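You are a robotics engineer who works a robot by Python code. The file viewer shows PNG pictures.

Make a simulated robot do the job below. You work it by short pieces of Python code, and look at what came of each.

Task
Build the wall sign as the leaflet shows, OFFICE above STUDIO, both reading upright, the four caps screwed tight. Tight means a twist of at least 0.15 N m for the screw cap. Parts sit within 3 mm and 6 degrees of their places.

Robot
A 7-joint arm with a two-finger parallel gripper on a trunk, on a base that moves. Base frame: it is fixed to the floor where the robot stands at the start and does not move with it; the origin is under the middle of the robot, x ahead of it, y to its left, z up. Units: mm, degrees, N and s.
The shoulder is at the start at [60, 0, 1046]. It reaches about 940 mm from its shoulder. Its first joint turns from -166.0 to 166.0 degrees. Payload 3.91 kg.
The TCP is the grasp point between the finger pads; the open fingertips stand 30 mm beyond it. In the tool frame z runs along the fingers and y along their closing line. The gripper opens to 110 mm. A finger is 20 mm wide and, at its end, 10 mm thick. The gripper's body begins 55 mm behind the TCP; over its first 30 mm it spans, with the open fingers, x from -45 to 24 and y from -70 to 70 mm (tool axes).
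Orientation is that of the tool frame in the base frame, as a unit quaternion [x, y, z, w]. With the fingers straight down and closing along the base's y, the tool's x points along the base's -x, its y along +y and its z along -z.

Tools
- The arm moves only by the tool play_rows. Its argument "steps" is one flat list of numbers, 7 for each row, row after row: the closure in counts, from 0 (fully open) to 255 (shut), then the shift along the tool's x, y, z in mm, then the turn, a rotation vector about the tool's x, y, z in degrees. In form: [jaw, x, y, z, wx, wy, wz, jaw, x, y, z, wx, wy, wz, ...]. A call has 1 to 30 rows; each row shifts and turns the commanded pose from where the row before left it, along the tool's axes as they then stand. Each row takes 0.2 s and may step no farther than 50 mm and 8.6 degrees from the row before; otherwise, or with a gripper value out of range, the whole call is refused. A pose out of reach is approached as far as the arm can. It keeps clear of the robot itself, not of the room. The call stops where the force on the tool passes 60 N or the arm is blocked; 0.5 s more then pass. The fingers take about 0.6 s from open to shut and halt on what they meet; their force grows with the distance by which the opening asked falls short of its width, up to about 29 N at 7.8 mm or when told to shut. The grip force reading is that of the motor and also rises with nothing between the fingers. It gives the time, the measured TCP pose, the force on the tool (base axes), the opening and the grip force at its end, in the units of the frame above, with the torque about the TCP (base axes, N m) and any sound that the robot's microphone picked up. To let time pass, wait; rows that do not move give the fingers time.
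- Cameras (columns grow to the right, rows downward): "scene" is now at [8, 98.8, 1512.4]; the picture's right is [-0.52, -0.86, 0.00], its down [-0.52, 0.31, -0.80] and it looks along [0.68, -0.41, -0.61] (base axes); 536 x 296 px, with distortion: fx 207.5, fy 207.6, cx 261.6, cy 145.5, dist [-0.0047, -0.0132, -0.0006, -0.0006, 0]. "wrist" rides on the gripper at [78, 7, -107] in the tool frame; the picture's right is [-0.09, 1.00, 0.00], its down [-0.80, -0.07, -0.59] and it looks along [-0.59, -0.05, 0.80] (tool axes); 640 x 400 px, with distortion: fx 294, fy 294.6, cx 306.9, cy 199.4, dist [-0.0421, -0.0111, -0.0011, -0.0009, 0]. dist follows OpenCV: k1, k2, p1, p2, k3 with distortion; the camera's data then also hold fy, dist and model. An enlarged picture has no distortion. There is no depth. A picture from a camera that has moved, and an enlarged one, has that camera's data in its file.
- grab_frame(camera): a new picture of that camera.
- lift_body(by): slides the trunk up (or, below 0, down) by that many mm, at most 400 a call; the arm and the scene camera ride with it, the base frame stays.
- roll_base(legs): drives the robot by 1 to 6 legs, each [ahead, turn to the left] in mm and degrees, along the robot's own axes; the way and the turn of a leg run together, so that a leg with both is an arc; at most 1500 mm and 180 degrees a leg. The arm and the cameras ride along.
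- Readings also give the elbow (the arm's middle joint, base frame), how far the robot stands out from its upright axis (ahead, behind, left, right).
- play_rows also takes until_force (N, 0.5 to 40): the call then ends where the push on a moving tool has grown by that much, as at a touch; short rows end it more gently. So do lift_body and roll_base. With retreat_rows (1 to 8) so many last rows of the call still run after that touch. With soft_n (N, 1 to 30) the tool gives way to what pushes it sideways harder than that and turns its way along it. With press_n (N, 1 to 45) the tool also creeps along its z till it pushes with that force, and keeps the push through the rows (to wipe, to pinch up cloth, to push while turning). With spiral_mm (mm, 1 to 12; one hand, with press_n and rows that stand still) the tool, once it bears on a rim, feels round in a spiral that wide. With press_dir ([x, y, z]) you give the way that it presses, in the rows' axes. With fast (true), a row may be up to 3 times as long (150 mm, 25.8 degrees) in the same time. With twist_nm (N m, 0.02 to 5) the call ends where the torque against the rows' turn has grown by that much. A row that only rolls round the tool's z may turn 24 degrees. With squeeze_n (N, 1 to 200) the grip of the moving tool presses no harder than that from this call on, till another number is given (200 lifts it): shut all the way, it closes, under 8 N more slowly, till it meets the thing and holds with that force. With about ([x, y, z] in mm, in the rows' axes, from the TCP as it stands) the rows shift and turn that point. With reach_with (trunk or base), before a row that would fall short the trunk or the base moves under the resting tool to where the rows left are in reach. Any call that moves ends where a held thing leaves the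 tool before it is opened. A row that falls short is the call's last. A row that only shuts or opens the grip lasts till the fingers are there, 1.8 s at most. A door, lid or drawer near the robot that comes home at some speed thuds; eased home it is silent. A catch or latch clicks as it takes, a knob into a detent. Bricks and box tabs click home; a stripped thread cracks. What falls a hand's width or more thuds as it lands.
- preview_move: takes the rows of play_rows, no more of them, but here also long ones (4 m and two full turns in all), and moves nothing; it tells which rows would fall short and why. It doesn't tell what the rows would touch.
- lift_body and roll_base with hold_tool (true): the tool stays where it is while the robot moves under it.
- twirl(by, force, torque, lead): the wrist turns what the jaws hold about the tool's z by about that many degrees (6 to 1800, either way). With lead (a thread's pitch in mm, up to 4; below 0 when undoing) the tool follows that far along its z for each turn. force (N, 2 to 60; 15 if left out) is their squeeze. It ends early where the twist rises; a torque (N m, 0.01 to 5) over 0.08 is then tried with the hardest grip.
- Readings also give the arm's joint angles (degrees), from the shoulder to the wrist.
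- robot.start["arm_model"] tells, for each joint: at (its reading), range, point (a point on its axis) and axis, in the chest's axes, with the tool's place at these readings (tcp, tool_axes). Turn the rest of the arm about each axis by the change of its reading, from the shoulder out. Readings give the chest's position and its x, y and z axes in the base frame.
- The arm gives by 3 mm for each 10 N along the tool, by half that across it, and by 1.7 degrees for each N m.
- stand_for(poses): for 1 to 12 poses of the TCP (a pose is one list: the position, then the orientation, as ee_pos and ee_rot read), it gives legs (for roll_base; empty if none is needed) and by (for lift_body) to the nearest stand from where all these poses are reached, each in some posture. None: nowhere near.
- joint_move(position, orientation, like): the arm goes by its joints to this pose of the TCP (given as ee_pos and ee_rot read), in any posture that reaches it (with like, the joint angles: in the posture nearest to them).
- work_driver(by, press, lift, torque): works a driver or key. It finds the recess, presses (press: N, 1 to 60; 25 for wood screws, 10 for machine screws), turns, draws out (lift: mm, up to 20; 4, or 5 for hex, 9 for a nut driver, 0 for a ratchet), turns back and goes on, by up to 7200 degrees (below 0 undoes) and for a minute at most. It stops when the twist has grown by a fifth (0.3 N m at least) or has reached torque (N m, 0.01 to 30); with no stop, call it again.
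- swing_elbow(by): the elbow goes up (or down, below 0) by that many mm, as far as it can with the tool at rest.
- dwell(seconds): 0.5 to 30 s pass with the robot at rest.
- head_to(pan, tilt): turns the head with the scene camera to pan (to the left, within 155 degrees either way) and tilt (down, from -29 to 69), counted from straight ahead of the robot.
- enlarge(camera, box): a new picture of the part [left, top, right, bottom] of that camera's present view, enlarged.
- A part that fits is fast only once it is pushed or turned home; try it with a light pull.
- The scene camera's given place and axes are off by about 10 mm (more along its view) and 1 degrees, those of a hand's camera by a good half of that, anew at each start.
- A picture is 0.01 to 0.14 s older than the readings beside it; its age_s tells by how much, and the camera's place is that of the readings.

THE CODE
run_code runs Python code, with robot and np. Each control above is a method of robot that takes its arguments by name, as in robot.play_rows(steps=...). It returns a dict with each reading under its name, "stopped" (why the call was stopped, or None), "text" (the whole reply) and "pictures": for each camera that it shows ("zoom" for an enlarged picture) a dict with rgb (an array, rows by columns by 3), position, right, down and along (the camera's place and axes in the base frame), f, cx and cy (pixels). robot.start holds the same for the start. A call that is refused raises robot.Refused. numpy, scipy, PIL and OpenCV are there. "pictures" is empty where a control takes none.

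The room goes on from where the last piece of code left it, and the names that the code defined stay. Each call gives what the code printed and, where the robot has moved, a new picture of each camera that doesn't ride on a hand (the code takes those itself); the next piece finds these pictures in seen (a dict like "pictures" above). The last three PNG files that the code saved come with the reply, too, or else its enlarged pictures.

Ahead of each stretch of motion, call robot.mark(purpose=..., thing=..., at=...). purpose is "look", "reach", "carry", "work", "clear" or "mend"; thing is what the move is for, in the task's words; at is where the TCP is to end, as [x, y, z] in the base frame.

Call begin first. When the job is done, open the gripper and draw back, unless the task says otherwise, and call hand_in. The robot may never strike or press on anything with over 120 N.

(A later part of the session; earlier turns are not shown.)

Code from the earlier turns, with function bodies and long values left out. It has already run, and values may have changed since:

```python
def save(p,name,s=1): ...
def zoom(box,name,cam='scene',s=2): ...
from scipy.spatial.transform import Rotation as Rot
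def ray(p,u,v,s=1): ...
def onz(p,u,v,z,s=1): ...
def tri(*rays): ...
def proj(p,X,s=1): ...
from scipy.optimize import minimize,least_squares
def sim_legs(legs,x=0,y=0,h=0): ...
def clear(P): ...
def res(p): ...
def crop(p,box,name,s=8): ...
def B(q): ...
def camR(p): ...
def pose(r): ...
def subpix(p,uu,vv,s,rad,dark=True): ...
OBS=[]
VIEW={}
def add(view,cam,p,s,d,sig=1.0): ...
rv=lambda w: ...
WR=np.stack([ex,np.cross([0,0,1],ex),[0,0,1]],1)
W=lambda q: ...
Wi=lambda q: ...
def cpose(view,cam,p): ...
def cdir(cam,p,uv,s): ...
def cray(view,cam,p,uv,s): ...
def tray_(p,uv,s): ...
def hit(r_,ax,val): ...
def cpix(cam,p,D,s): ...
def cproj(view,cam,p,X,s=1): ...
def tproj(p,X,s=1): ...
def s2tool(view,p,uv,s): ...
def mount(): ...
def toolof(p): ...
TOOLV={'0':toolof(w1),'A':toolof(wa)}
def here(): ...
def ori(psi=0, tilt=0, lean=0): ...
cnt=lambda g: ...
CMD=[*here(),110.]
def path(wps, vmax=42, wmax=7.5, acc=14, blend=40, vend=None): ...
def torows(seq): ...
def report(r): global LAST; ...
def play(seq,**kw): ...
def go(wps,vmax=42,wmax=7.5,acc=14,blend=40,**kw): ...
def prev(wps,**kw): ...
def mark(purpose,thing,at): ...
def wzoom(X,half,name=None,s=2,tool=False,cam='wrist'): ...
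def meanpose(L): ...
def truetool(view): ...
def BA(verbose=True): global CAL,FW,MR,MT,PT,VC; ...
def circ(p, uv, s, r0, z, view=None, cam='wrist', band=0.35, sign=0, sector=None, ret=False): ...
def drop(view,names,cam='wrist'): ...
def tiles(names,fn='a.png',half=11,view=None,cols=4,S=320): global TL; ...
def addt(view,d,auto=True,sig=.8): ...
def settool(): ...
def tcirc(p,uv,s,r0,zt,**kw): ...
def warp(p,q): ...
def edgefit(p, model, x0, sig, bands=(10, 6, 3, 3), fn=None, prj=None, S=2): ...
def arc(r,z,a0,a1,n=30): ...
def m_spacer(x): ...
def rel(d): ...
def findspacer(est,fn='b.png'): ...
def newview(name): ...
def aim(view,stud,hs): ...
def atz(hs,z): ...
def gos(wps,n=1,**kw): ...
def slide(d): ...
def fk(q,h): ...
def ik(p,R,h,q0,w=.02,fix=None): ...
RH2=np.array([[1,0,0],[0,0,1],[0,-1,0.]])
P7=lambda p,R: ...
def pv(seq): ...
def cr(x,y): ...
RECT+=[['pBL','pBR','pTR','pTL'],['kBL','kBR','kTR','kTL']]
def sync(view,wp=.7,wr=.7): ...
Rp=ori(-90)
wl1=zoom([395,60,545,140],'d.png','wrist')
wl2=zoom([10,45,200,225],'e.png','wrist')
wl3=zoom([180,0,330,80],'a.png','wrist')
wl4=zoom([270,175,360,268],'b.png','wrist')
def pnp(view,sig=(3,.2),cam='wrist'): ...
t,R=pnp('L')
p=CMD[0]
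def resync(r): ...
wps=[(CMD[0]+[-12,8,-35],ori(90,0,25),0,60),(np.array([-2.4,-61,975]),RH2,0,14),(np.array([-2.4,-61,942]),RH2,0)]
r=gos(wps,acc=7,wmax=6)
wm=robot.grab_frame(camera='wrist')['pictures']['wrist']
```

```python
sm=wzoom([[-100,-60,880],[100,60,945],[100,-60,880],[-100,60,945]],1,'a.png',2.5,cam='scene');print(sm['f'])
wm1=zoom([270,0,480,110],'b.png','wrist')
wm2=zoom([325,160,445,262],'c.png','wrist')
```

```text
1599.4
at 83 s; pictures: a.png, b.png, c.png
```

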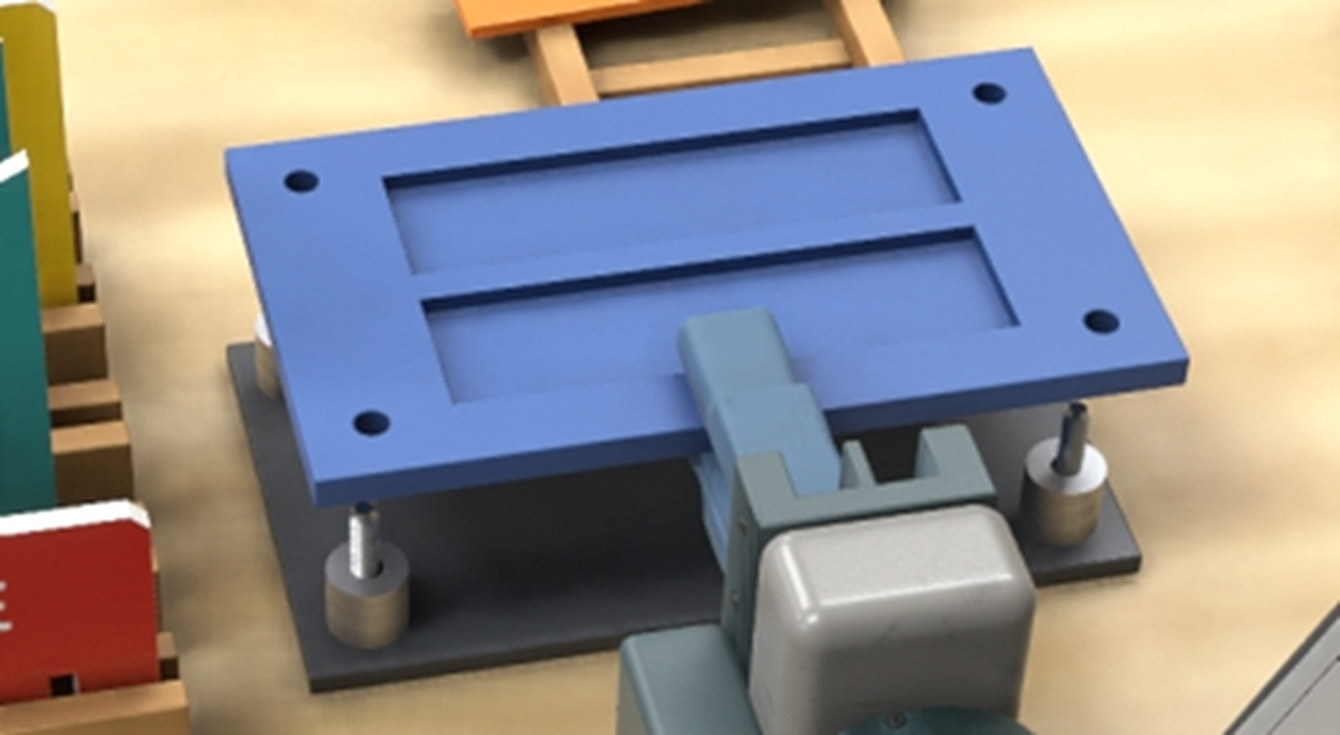

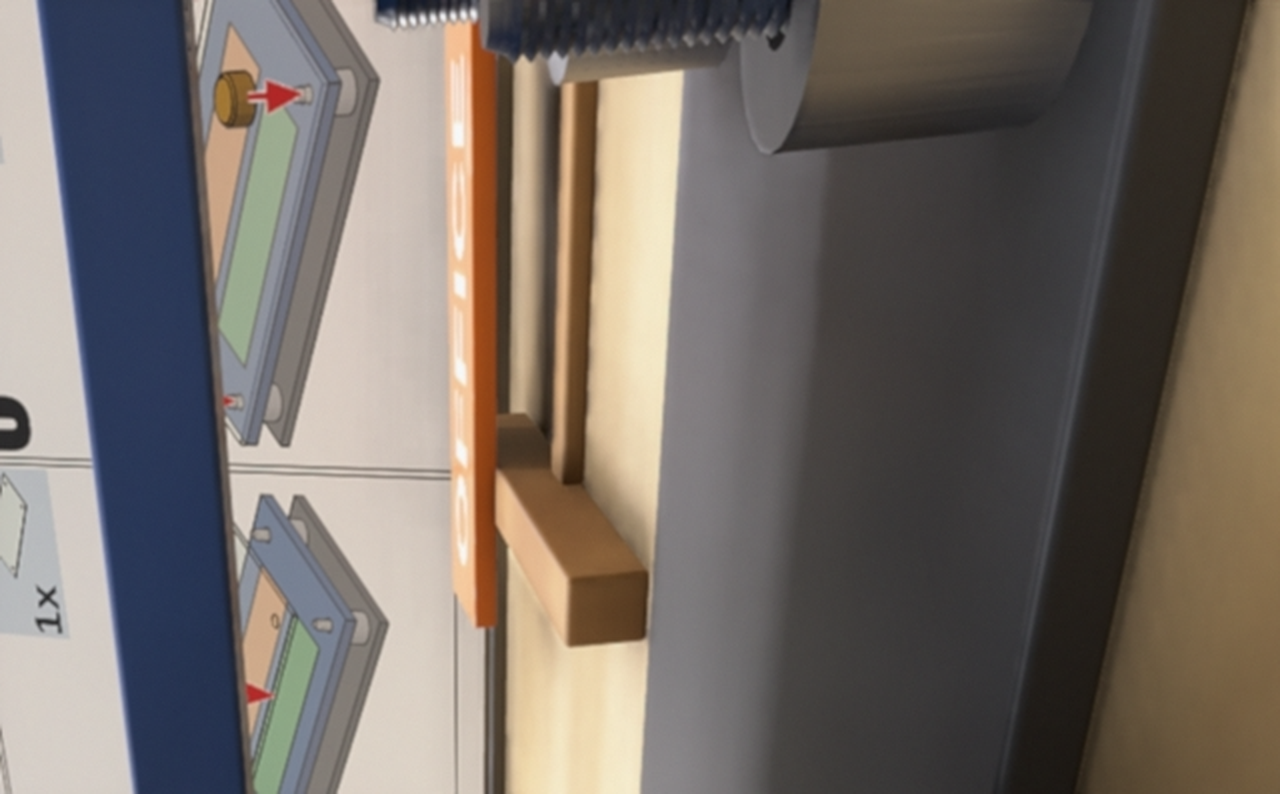

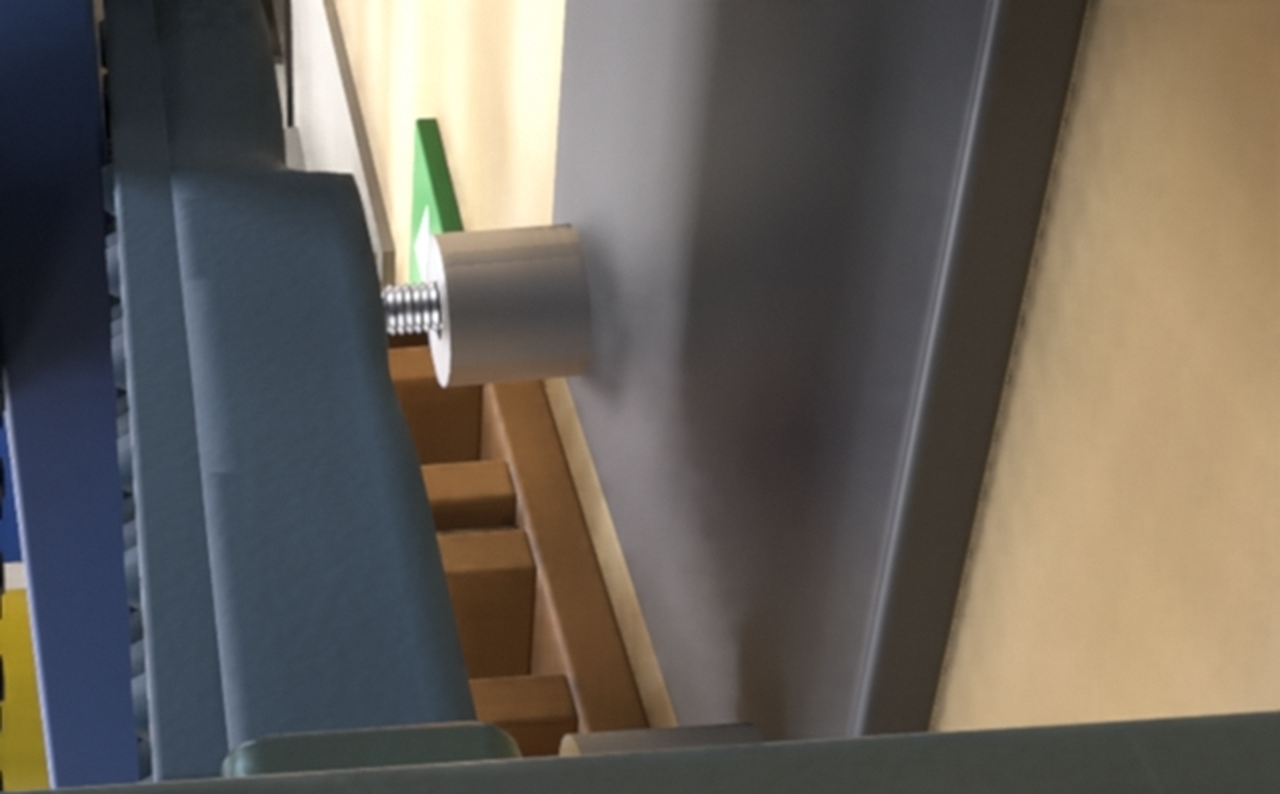

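```python
Wp=lambda n:W(PT[n]);UP=np.array([0,0,1.])
def locate(view,cons,sig=(3,.15)):
    # cons: (pic,uv,s,point,dir|None,radius,sigma mm)
    t0,R0_=TOOLV[view];t0=W(t0);R0_=WR.T@R0_
    D=[tray_(c[0],c[1],c[2])[1] for c in cons]
    def f(x):
        R=rv(x[3:])@R0_;o=t0+x[:3]+R@MT;r=[]
        for c,d in zip(cons,D):
            d=R@d
            if c[4] is None: r+=list(np.cross(c[3]-o,d)/c[6])
            else:
                n=np.cross(d,c[4]);n/=np.linalg.norm(n);e=(c[3]-o)@n;r.append(((abs(e)-c[5]) if c[5] else e)/c[6])
        return np.r_[r,x[:3]/sig[0],x[3:]/sig[1]]
    s=least_squares(f,np.zeros(6));t=t0+s.x[:3];R=rv(s.x[3:])@R0_
    VC[view,'wrist']=(Wi(t+R@MT),WR@R@MR)
    print('  true',t,'true-cmd',t-CMD[0],Rot.from_matrix(R@CMD[1].T).as_rotvec(degrees=True),'sd',np.sqrt(np.diag(np.linalg.inv(s.jac.T@s.jac))),'\n  res',s.fun.round(1));return t,R
EX=np.array([1.,0,0]);EY=np.array([0,1.,0])
SC=np.mean([Wp(n) for n in RECT[0]],0);ZB=SC[2]-34.8;print(SC,[Wp(n) for n in RECT[1]])
cons=[(wm1,(1140,20),2,np.array([0,SC[1]-55,ZB]),EX,0,.2),(wm1,(1003,780),2,np.array([0,SC[1]-55,ZB]),EX,0,.2),(wm2,(862,720),2,np.array([0,SC[1]-55,ZB]),EX,0,.2),
(wm1,(681,100),2,np.array([0,SC[1]+54.6,ZB]),EX,0,.2),(wm1,(642,780),2,np.array([0,SC[1]+54.6,ZB]),EX,0,.2),(wm2,(554,200),2,np.array([0,SC[1]+54.6,ZB]),EX,0,.2),
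(wm2,(670,700),2,np.array([SC[0]-94.6,0,ZB]),EY,0,.2),(wm2,(412,309),2,Wp('studBL'),UP,0,.2),(wm1,(430,26),2,Wp('studBR'),UP,2.9,.25),(wm1,(600,52),2,Wp('studFR'),UP,2.9,.25),
(wm1,(477,626),2,Wp('oFL'),None,0,.6),(wm2,(417,119),2,Wp('gBR'),None,0,.5)]
t,R=locate('M',cons)
HP=np.array([[-80,-4,15],[80,-4,15],[80,-4,95],[-80,-4,95.]])+[.2,0,8.2]
Hw=t+HP@R.T;print('wrist holes-studs\n',Hw-[Wp(n) for n in RECT[0]])
add('M','scene',sm,2.5,{'studFL':(364,510),'studFR':(1078,409),'cFL':(309,681),'cFR':(1142,557),'cBL':(226,347),'oFL':(468,31)},.6)
pnp('M',(4,.2),'scene')
for h,n,uv in zip(Hw,RECT[0],[(371,423),(1101,321),(989,93),(301,181)]):
    _,c,rr=circ(sm,uv,2.5,4,h[2],view='M',cam='scene',sign=1,band=.25,ret=True);print(n,c-Wp(n))
for uv in[(381,177),(919,108),(962,201),(412,275),(419,299),(974,226),(1021,325),(453,403),(225,150),(1031,47),(1190,359),(315,481)]: print(hit(cray('M','scene',sm,uv,2.5),2,Hw[:,2].mean())-Hw.mean(0))
```

```text
[ -2.05   1.83 917.73] [array([-96.93, -52.58, 882.96]), array([ 92.55, -53.1 , 882.94]), array([ 92.81,  56.29, 882.95]), array([-96.63,  56.82, 882.95])]
  true [ -1.91 -62.87 939.9 ] true-cmd [ 0.49 -1.87 -2.1 ] [-0.26  0.06 -0.02] sd [0.22 0.41 0.21 0.08 0.07 0.09] 
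  res [ 0.7 -1.  -0.6  0.4 -0.4  0.7 -0.1 -0.4  0.4  0.2  0.8  0.2 -0.5 -0.1 -0.   0.2  0.1 -0.5 -0.8 -1.6  0.5  0.2]
wrist holes-studs
 [[ 0.58 -1.64 26.14]
 [ 0.33 -1.34 25.98]
 [ 0.13 -1.34 25.64]
 [ 0.43 -1.62 25.78]]
  pnp [-1.    0.83 -1.09] [ 0.    0.01 -0.02] {'studFL': [-1.0, 0.2], 'studFR': [-0.1, -0.1], 'cFL': [0.9, -0.3], 'cFR': [0.0, 0.3], 'cBL': [0.1, 0.0], 'oFL': [0.1, -0.1]}
  circ [371 423] [371.22 422.9 ] r 3.70 mad 0.11 [-80.38 -38.98 943.88]
studFL [ 1.9  -0.99 26.14]
  circ [1101  321] [1101.33  321.31] r 3.70 mad 0.15 [ 79.82 -38.96 943.71]
studFR [ 1.85 -0.62 25.98]
  circ [989  93] [988.69  93.01] r 3.65 mad 0.15 [ 79.66  41.26 943.34]
studBR [ 1.47 -0.4  25.64]
  circ [301 181] [300.73 180.94] r 3.62 mad 0.13 [-80.43  41.44 943.51]
studBL [ 1.68 -0.55 25.78]
[-60.99  38.87   0.  ]
[63.98 38.6   0.  ]
[63.92  5.23  0.  ]
[-60.87   5.12   0.  ]
[-60.97  -2.85   0.  ]
[64.   -3.47  0.  ]
[ 64.2  -36.81   0.  ]
[-60.62 -36.44   0.  ]
[-93.43  55.01   0.  ]
[96.01 55.03  0.  ]
[ 96.34 -54.4    0.  ]
[-93.34 -53.74   0.  ]
at 83 s; pictures: none, as the robot has not moved
```

```python
sync('M',.8,.5)
Rq=rv([.1,0,0])@CMD[1]
r=gos([(CMD[0]+[-1.4,1.0,-9],Rq,0,3),(CMD[0]+[-1.4,1.0,-15],Rq,0)],vmax=6,acc=4)
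newview('N')
def szoom(name='a.png'): return wzoom([[-100,-60,880],[100,60,945],[100,-60,880],[-100,60,945]],1,name,2.5,cam='scene')
sn=szoom()
wn1=zoom([270,0,480,110],'b.png','wrist')
wn2=zoom([325,160,445,262],'c.png','wrist')
```

```text
t 84.2 at [ -2.37 -59.92 927.43] ee [ -2.17 -59.29 927.4 ] err [1.03 1.58 2.11] [ 0.05 -0.11 -0.06] 
  F [ 0.15 -0.48 -1.9 ] T [-0.08  0.01 -0.02] gap 7.3 grip 29.0 J [38.7, 53.0, 30.6, 135.3, -18.2, -85.9, -114.0] elb [ 130.11 -326.27 1250.1 ] chest 1046.6
   None ["joints allow a turn about the tool's z of: [360.0, -180.0]"]
at 84 s; pictures: scene, a.png, b.png, c.png
```

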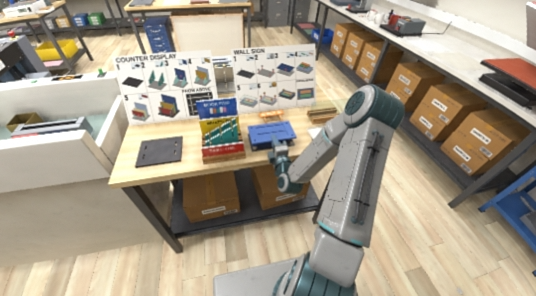

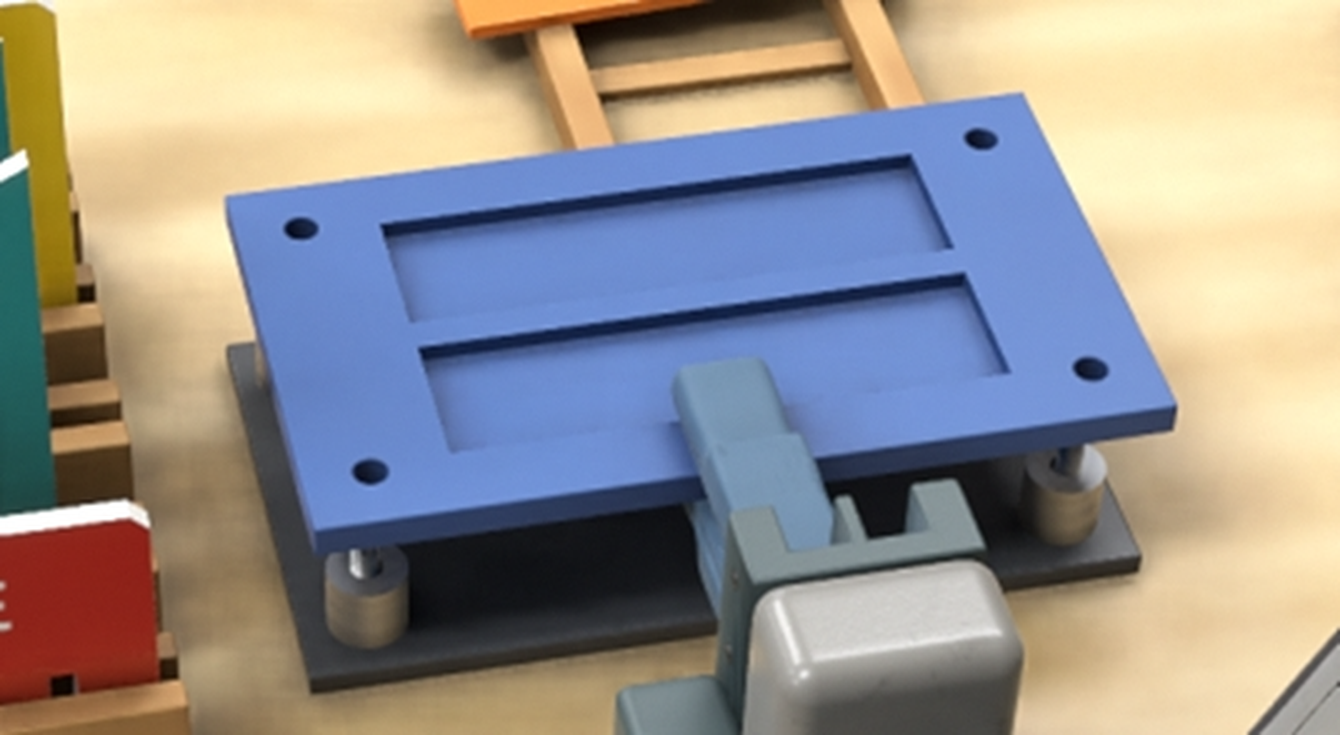

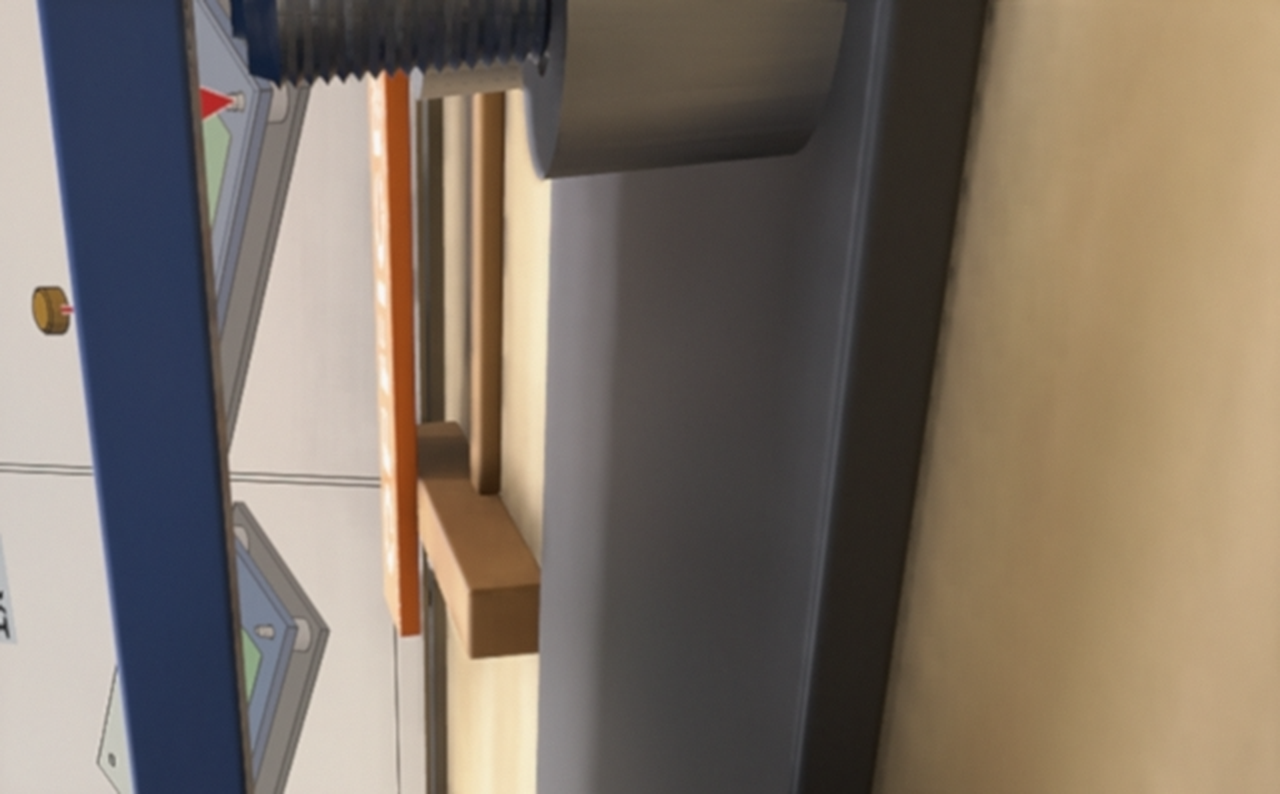

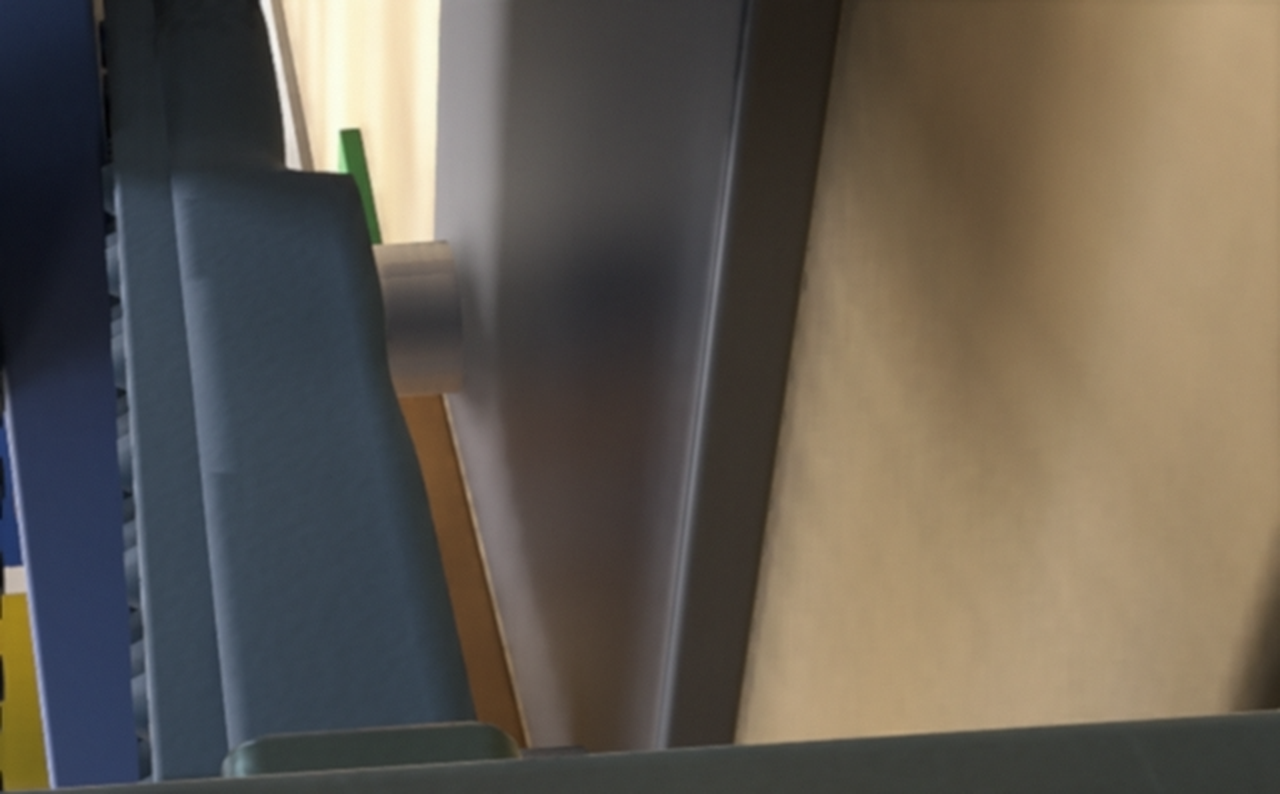

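```python
FE=np.array([0,SC[1]-55,ZB]);BE=np.array([0,SC[1]+54.6,ZB]);LE=np.array([SC[0]-94.6,0,ZB])
cons=[(wn1,(887,20),2,FE,EX,0,.2),(wn1,(802,780),2,FE,EX,0,.2),(wn2,(668,720),2,FE,EX,0,.2),
(wn1,(549,200),2,BE,EX,0,.2),(wn1,(536,780),2,BE,EX,0,.2),(wn2,(435,200),2,BE,EX,0,.2),
(wn2,(516,700),2,LE,EY,0,.2),(wn2,(440,317.5),2,Wp('studBL'),UP,0,.4),(wn1,(370,78),2,Wp('studFR'),UP,2.9,.25),
(wn1,(400,635),2,Wp('oFL'),None,0,.6),(wn2,(340,129),2,Wp('gBR'),None,0,.5)]
t,R=locate('N',cons)
Hw=t+HP@R.T;print('wrist holes-studs\n',Hw-[Wp(n) for n in RECT[0]])
for h,n,uv in zip(Hw,RECT[0],[(370,471),(1090,369),(981,139),(301,228)]):
    _,c,rr=circ(sn,uv,2.5,3.7,h[2],view='M',cam='scene',sign=1,band=.25,ret=True);print(n,c-Wp(n))
```

```text
true [ -2.03 -60.01 924.58] true-cmd [ 1.38  1.48 -0.74] [ 0.   -0.1   0.15] sd [0.26 0.68 0.22 0.08 0.07 0.1 ] 
  res [ 0.3 -1.3 -0.1  0.4 -0.2 -0.1  1.2 -0.8  0.4  0.6  0.1 -0.4 -0.9 -0.6 -0.2  0.3  0.3 -0.5 -0.2 -0.3  1.1]
wrist holes-studs
 [[ 0.38  0.98 10.74]
 [ 0.13  1.73 10.94]
 [-0.28  1.73 10.92]
 [ 0.01  1.   10.71]]
  circ [370 471] [370.09 471.53] r 3.71 mad 0.12 [-80.45 -37.62 928.48]
studFL [ 1.83  0.37 10.74]
  circ [1090  369] [1090.35  368.62] r 3.72 mad 0.13 [ 79.75 -37.57 928.66]
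studFR [ 1.77  0.77 10.94]
  circ [981 139] [980.56 138.64] r 3.66 mad 0.14 [ 79.8   42.84 928.62]
studBR [ 1.61  1.18 10.92]
  circ [301 228] [300.73 228.34] r 3.63 mad 0.12 [-80.44  42.91 928.44]
studBL [ 1.66  0.92 10.71]
at 84 s; pictures: none, as the robot has not moved
```

```python
p=CMD[0]+[-1.2,-.9,0]
r=play([(p+[0,0,-.5],Rq,0),(p+[0,0,-1.5],Rq,0),(p+[0,0,-3],Rq,0),(p+[0,0,-5],Rq,0),(p+[0,0,-7.5],Rq,0),(p+[0,0,-10.5],Rq,0),(p+[0,0,-14],Rq,0),(p+[0,0,-17.5],Rq,0),(p+[0,0,-20],Rq,0),(p+[0,0,-21.3],Rq,0)],until_force=6)
sn=szoom()
wn=robot.grab_frame(camera='wrist')['pictures']['wrist'];save(wn,'b.png',2)
wn1=zoom([270,0,480,110],'c.png','wrist')
```

```text
t 85.9 at [ -5.16 -61.41 923.17] ee [ -3.83 -61.7  923.8 ] err [-0.55  0.99 19.15] [-0.02 -0.05 -0.05] 
  F [ 0.19  0.06 -1.4 ] T [-0.09  0.02 -0.03] gap 7.3 grip 28.9 J [39.0, 53.9, 31.0, 135.3, -18.3, -86.3, -114.8] elb [ 130.2  -327.92 1245.5 ] chest 1046.3
   stopped in row 6: the force on the tool changed by as much as was asked; the commanded pose now lies on the row's line, as far along as the tool got ["joints allow a turn about the tool's z of: [360.0, -180.0]", "stopped in row 6: the force on the tool changed by as much as was asked; the commanded pose now lies on the row's line, as far along as the tool got"]
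  resynced
at 86 s; pictures: scene, a.png, b.png, c.png
```

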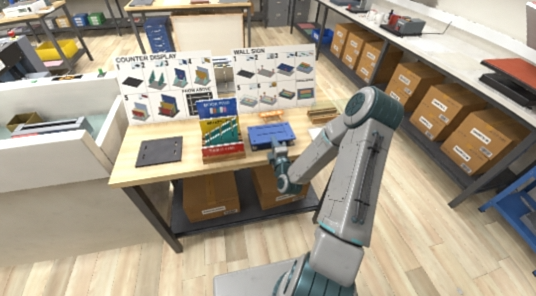

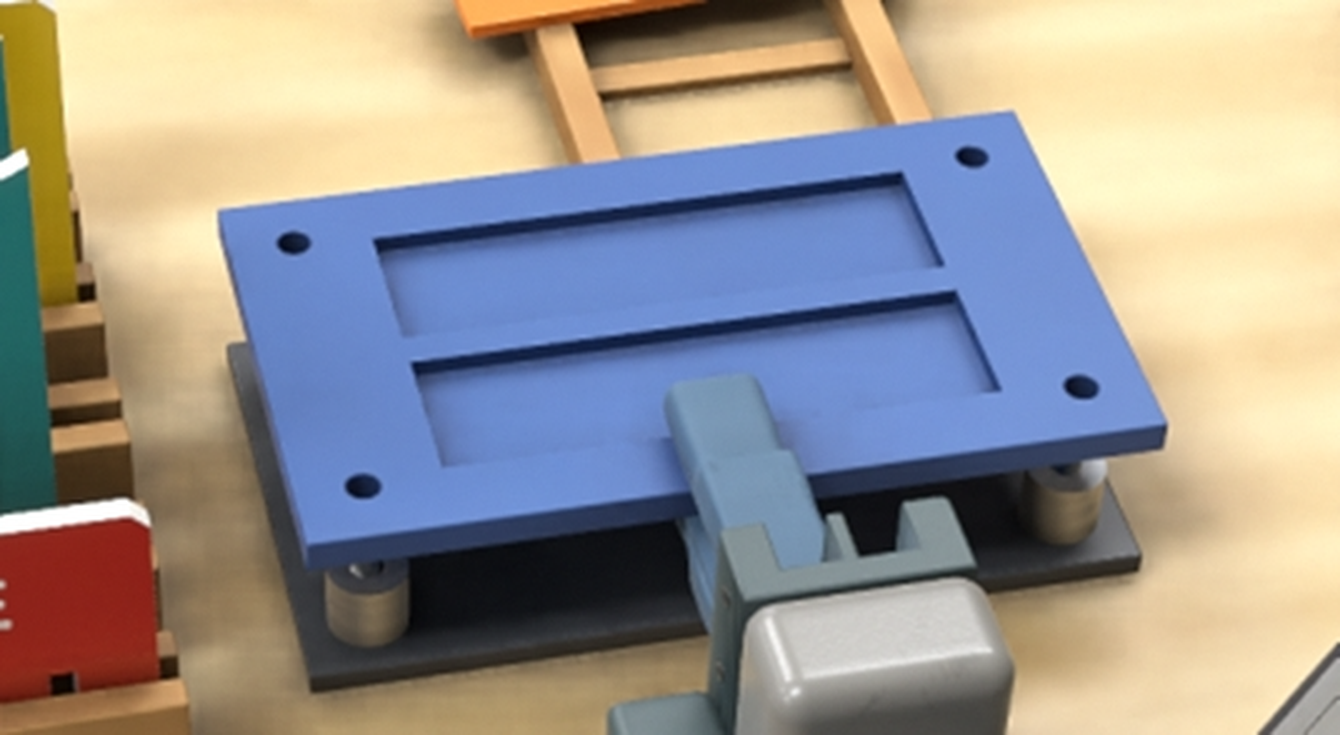

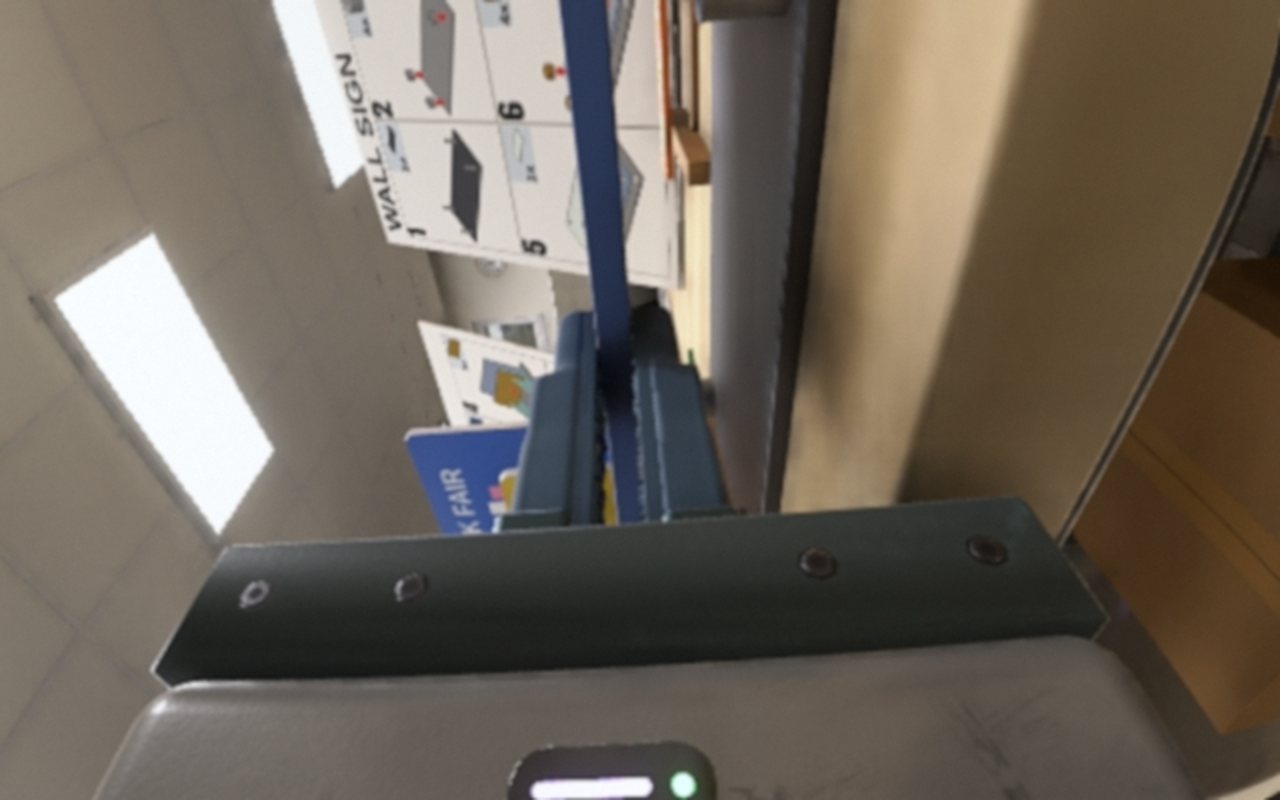

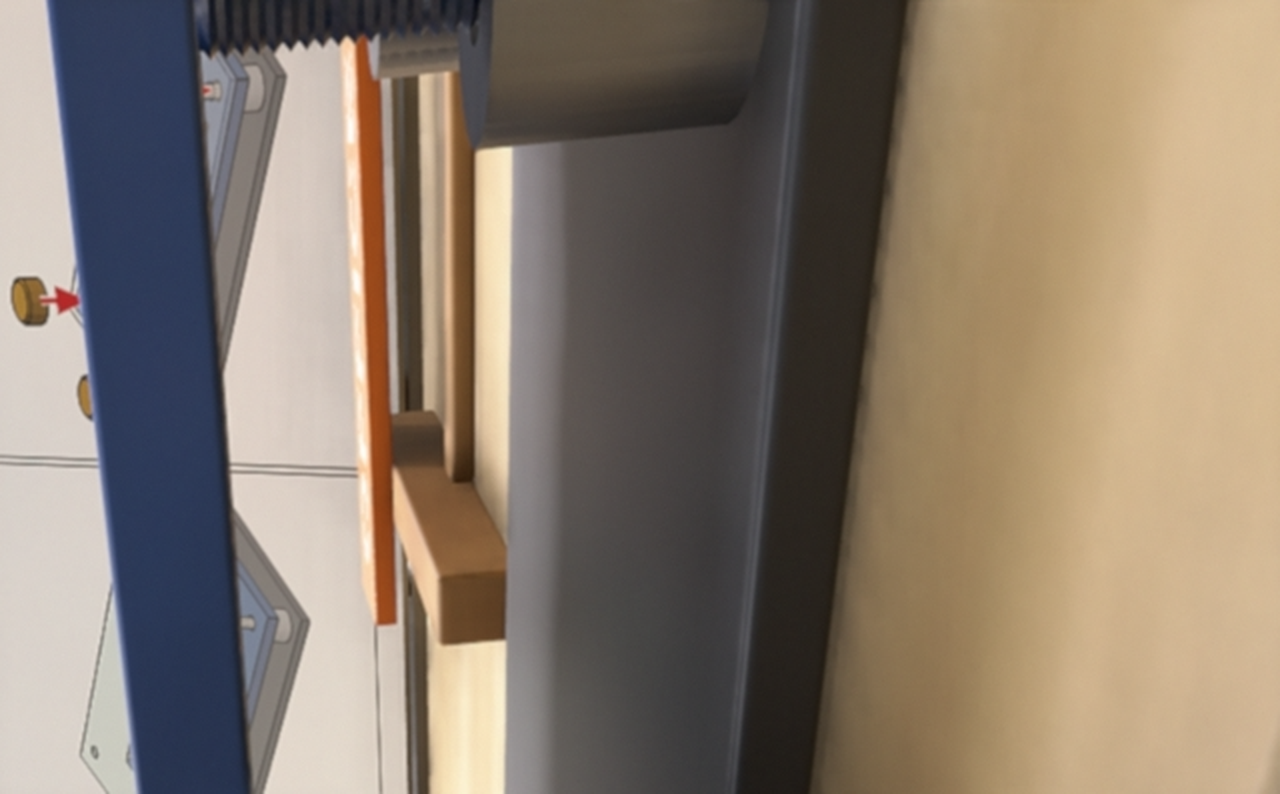

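```python
CMD[1]=Rq;CMD[0]=np.array([p[0],p[1],921.])
newview('O')
wn2=zoom([325,160,445,262],'c.png','wrist')
cons=[(wn1,(809,20),2,FE,EX,0,.2),(wn1,(737,780),2,FE,EX,0,.2),(wn1,(511,200),2,BE,EX,0,.2),(wn1,(503,780),2,BE,EX,0,.2),(wn1,(330,44),2,Wp('studFR'),UP,2.9,.25),(wn1,(377,624),2,Wp('oFL'),None,0,.6)]
t,R=locate('O',cons,sig=(1.5,.15))
print('top edges',[hit(tray_(pp,uv,2),2,8.) for pp,uv in[(wn1,(48,3)),(wn1,(191,3)),(wn1,(137,790)),(wn1,(250,790)),(wm1,(37,3)),(wm1,(183,3)),(wm1,(133,790)),(wm1,(247,790))]])
Hw=t+HP@R.T;print('wrist holes-studs\n',Hw-[Wp(n) for n in RECT[0]])
for h,n,uv in zip(Hw,RECT[0],[(363,486),(1081,387),(972,157),(293,243)]):
    _,c,rr=circ(sn,uv,2.5,3.7,h[2],view='M',cam='scene',sign=1,band=.25,ret=True);print(n,c-Wp(n))
crop(sm,(115,150,185,270),'a.png',7);crop(sm,(395,110,465,230),'b.png',7)
```

```text
true [ -3.9  -61.94 920.94] true-cmd [ 0.71  0.46 -0.06] [-0.16 -0.08  0.08] sd [0.26 1.15 0.36 0.1  0.12 0.12] 
  res [-0.1 -0.4  0.   0.6  0.3  0.1 -0.  -0.6  0.4  0.1 -0.6 -0.9 -0.4  0.6]
top edges [array([82.5 , -3.14,  8.  ]), array([81.82,  4.54,  8.  ]), array([38.5 , -3.48,  8.  ]), array([37.8,  4.3,  8. ]), array([82.55, -3.73,  8.  ]), array([81.85,  4.11,  8.  ]), array([38.51, -3.76,  8.  ]), array([37.8,  4.1,  8. ])]
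wrist holes-studs
 [[-1.46 -0.83  7.05]
 [-1.71 -0.28  7.21]
 [-2.03 -0.28  6.96]
 [-1.73 -0.81  6.78]]
  circ [363 486] [362.39 485.87] r 3.66 mad 0.13 [-82.2  -37.81 924.79]
studFL [0.08 0.18 7.05]
  circ [1081  387] [1081.28  386.85] r 3.70 mad 0.13 [ 77.64 -39.   924.94]
studFR [-0.33 -0.66  7.21]
  circ [972 157] [971.42 156.67] r 3.58 mad 0.19 [ 77.57  41.53 924.66]
studBR [-0.62 -0.13  6.96]
  circ [293 243] [293.42 242.97] r 3.65 mad 0.12 [-82.24  42.81 924.51]
studBL [-0.14  0.82  6.78]
at 86 s; pictures: c.png, a.png, b.png
```

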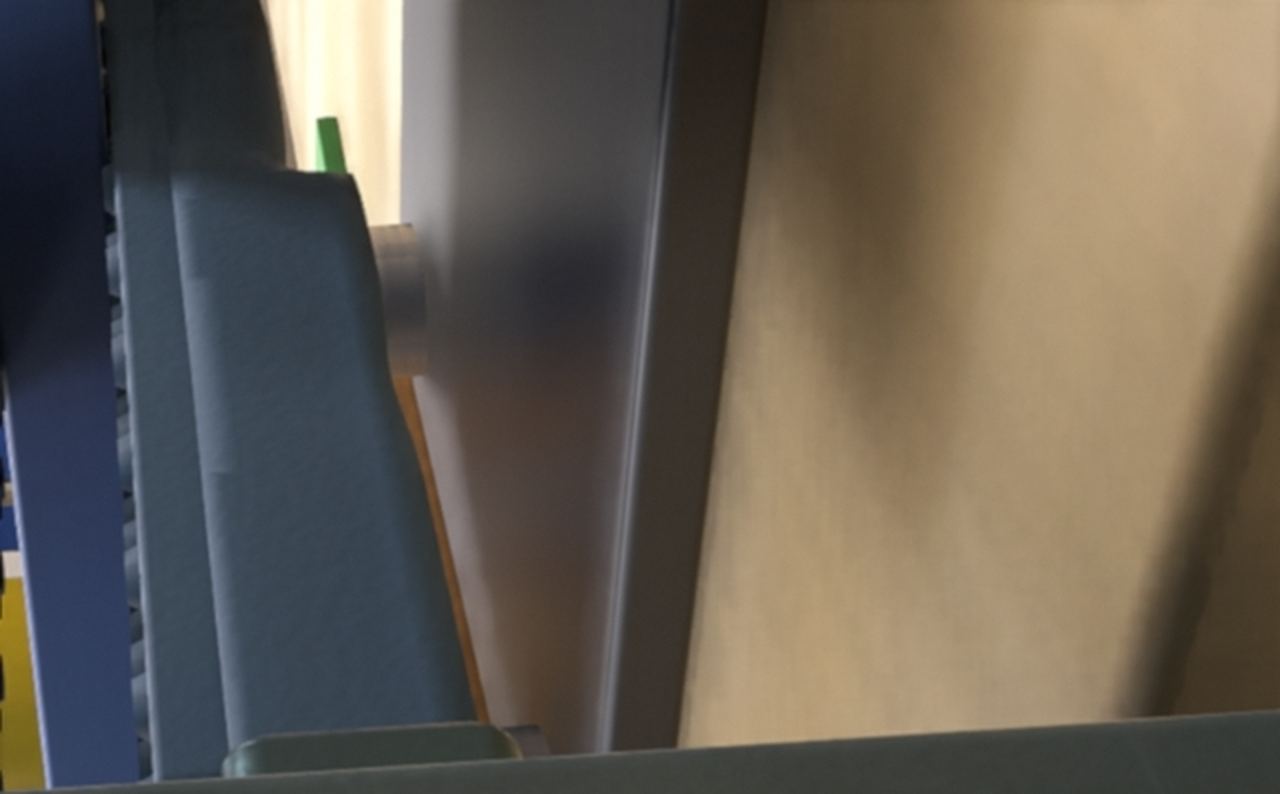

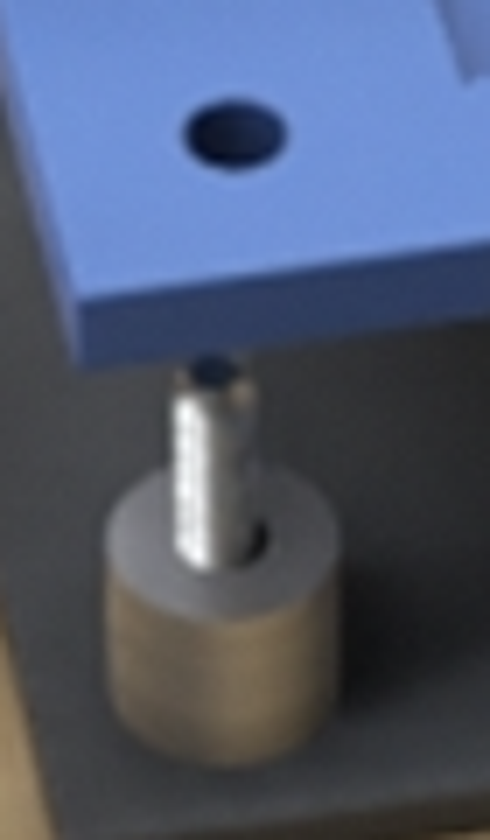

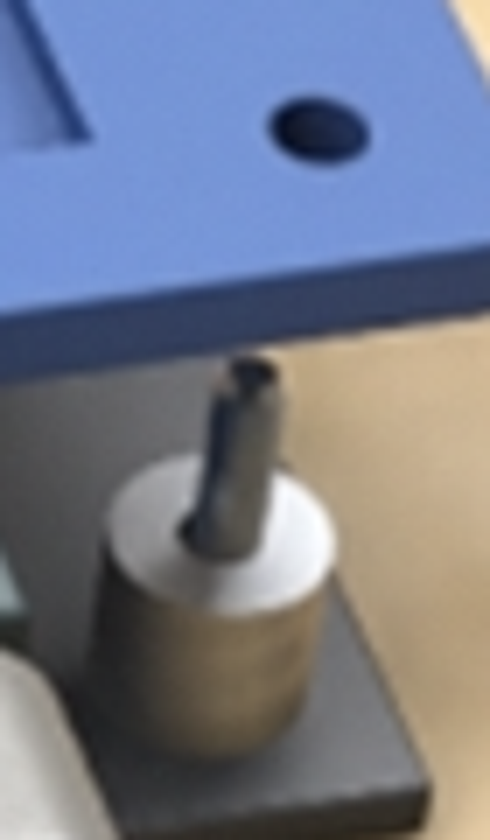

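```python
def seg(a,b,n=25): return np.linspace(np.array(a,float),np.array(b,float),n)
def sprj(p,view='M'): return lambda X:cproj(view,'scene',p,X)
cpos=W(VC['M','scene'][0])
def shaft(c,r,z0,z1):
    d=c[:2]-cpos[:2];n=np.array([d[1],-d[0]])/np.linalg.norm(d)
    return [(seg([*(c[:2]+s*r*n),z0],[*(c[:2]+s*r*n),z1],10),0) for s in(1,-1)]
def m_base(x):
    T=lambda P:(P-[SC[0],SC[1],0])@rv([0,0,x[2]]).T+[SC[0]+x[0],SC[1]+x[1],0];c=np.array([SC[0],SC[1],0]);w=95+x[3]
    L=[(seg(c+[-90,-55-x[3],ZB-5],c+[-30,-55-x[3],ZB-5]),0),(seg(c+[75,-55-x[3],ZB-5],c+[92,-55-x[3],ZB-5],12),0),(seg(c+[-w,-50,ZB-5],c+[-w,45,ZB-5]),0),(seg(c+[w,-52,ZB],c+[w,-38,ZB],12),0)]
    for n in('studFL','studFR'): L+=shaft(Wp(n),2.9+x[3],905,914)+[(arc(2,0,0,340,14)+Wp(n),0)]
    return [(T(a),b) for a,b in L]
xb=edgefit(sm,m_base,np.zeros(4),np.array([2,2,1,.3]),bands=(2,1.5,1.5),prj=sprj(sm),fn='a.png',S=2.5)
def m_panel(x):
    T=lambda P:P@rv(x[3:6]).T+x[:3];e=x[6]
    L=[(seg([-90,55+e,0],[90,55+e,0],40),0),(seg([95+e,-50,0],[95+e,50,0]),0),(seg([-95-e,-50,-8],[-95-e,50,-8]),0),(seg([-90,-55-e,-8],[-20,-55-e,-8]),0),(seg([25,-55-e,-8],[90,-55-e,-8]),0)]
    L+=[(arc(x[7],0,0,350,24)+[a,b,0],0) for a in(-80,80) for b in(-40,40)]
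    return [(T(a),b) for a,b in L]
xp=edgefit(sn,m_panel,[-2.3,1.8,925,0,.3,0,0,3.7],np.array([3,3,.02,1,1,1,.3,.3]),bands=(2,1.5,1.5),prj=sprj(sn),fn='b.png',S=2.5)
xp0=edgefit(sm,m_panel,[-.3,1.2,943.6,0,0,0,0,3.7],np.array([3,3,.02,1,1,1,.3,.3]),bands=(2,1.5,1.5),prj=sprj(sm))
print([Wp(n) for n in RECT[0]])
wo=zoom([270,0,376,66],'c.png','wrist')
```

```text
edgefit [ 0.2   0.41 -0.17 -0.12] mad 0.11
  edgefit [ -2.25   1.61 925.     0.06   0.37   0.05  -0.15   3.72] mad 0.10
  edgefit [ -0.27   1.25 943.6   -0.21   0.04  -0.01  -0.14   3.71] mad 0.11
[array([-82.28, -37.99, 917.74]), array([ 77.97, -38.34, 917.73]), array([ 78.19,  41.66, 917.7 ]), array([-82.11,  41.99, 917.73])]
at 86 s; pictures: a.png, b.png, c.png
```

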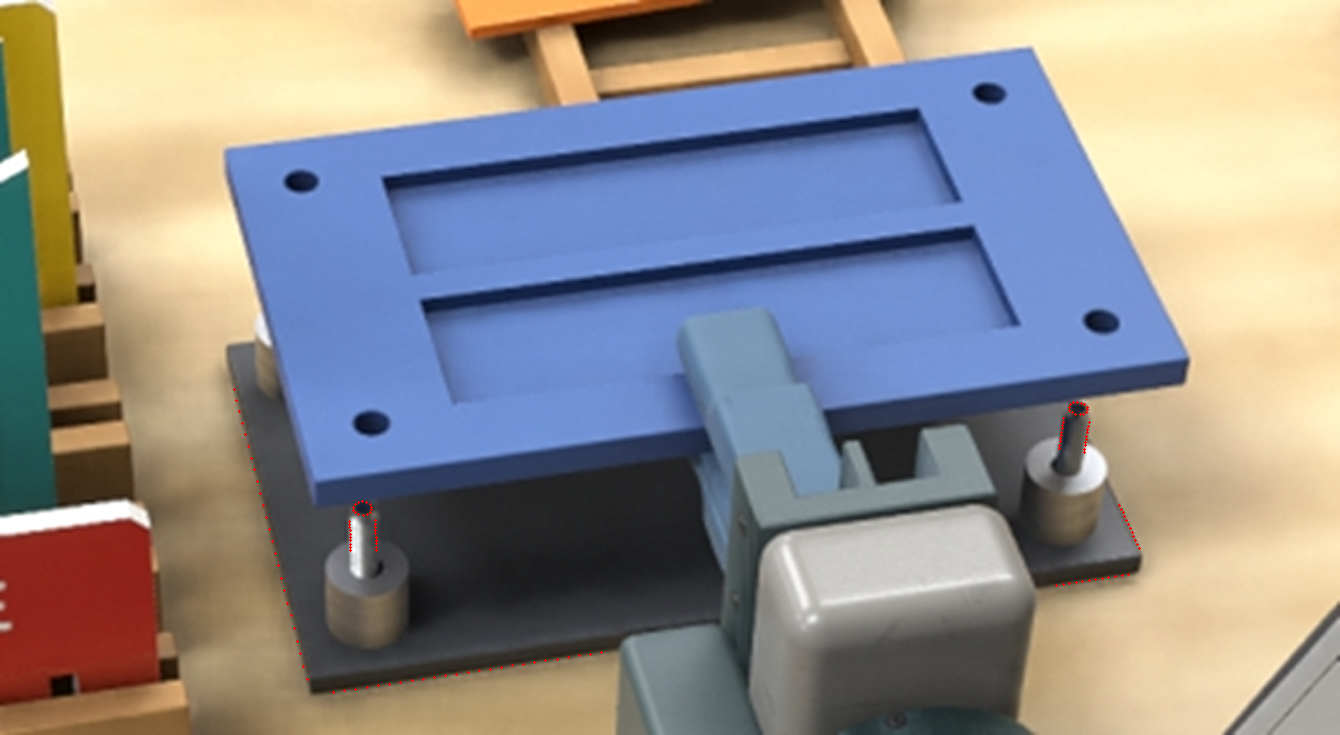

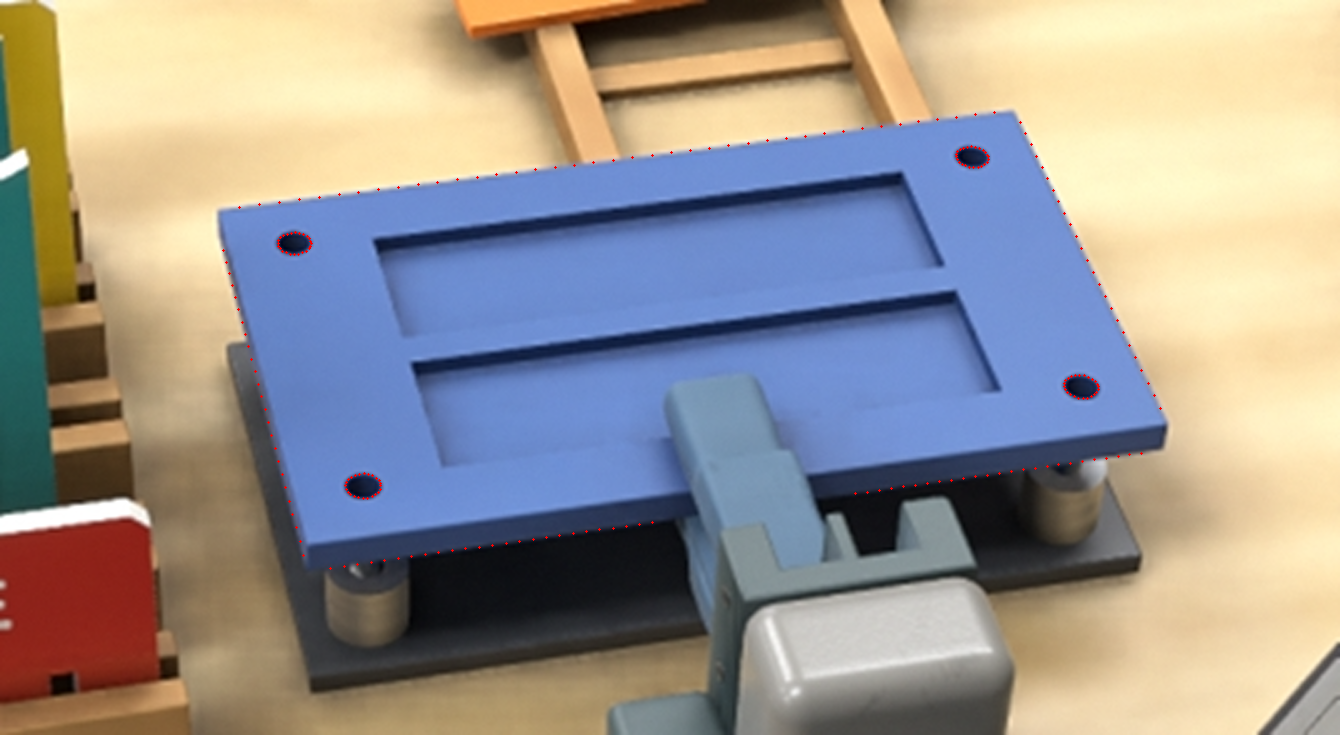

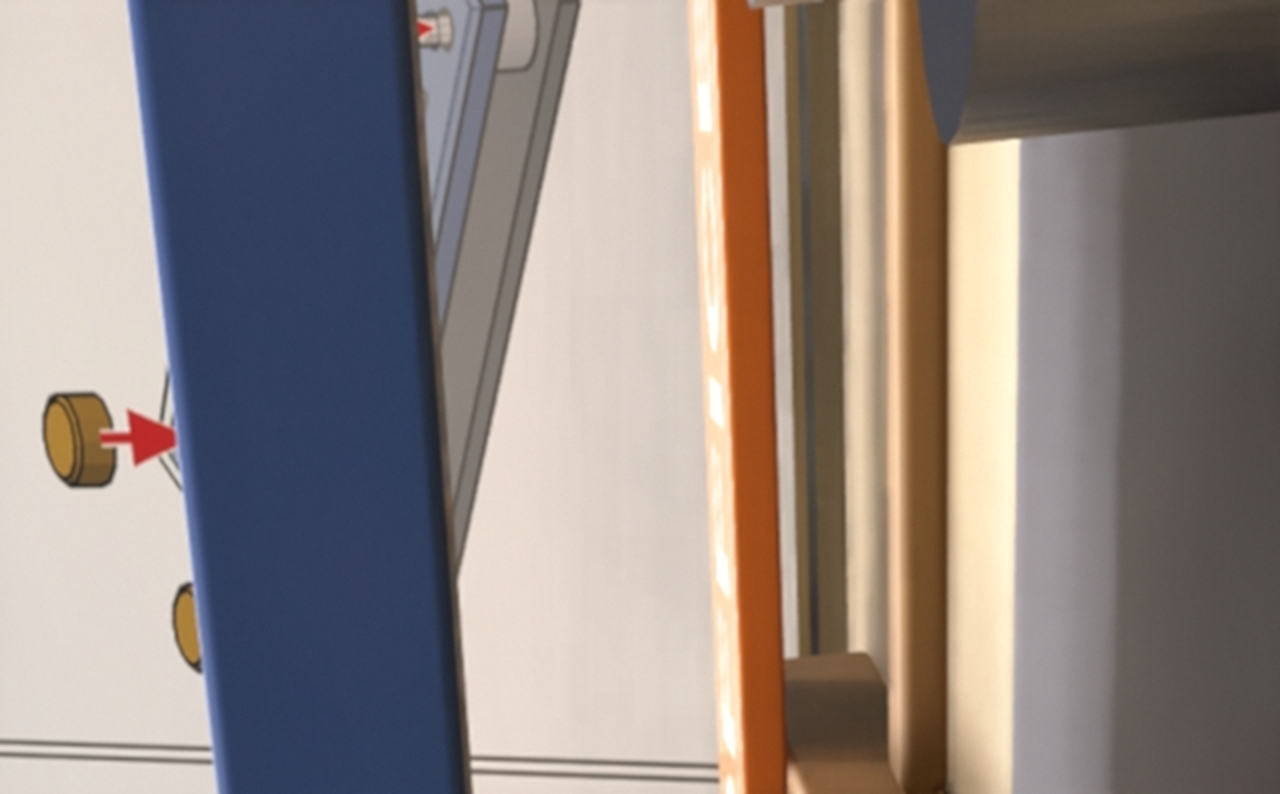

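```python
Rq2=rv([0,-.15,-.27])@Rq;p=CMD[0]+[.15,.6,0]
r=play([(p+[0,0,dz],Rq2,0) for dz in(.3,0,-1,-2.5,-4.5,-7,-10,-13,-15.5,-17,-17.8)],until_force=6)
sn=szoom()
wn1=zoom([270,0,480,110],'c.png','wrist')
```

```text
t 88.4 at [ -4.44 -61.55 905.39] ee [ -4.78 -61.68 905.7 ] err [0.02 0.25 2.19] [ 0.03 -0.04  0.28] 
  F [-0.57  1.5   0.  ] T [-0.07 -0.05  0.01] gap 7.3 grip 28.7 J [38.0, 56.9, 29.4, 133.9, -19.7, -88.0, -115.3] elb [ 131.3  -315.63 1225.6 ] chest 1046.5
   None ["joints allow a turn about the tool's z of: [360.0, -170.0]"]
at 88 s; pictures: scene, a.png, c.png
```

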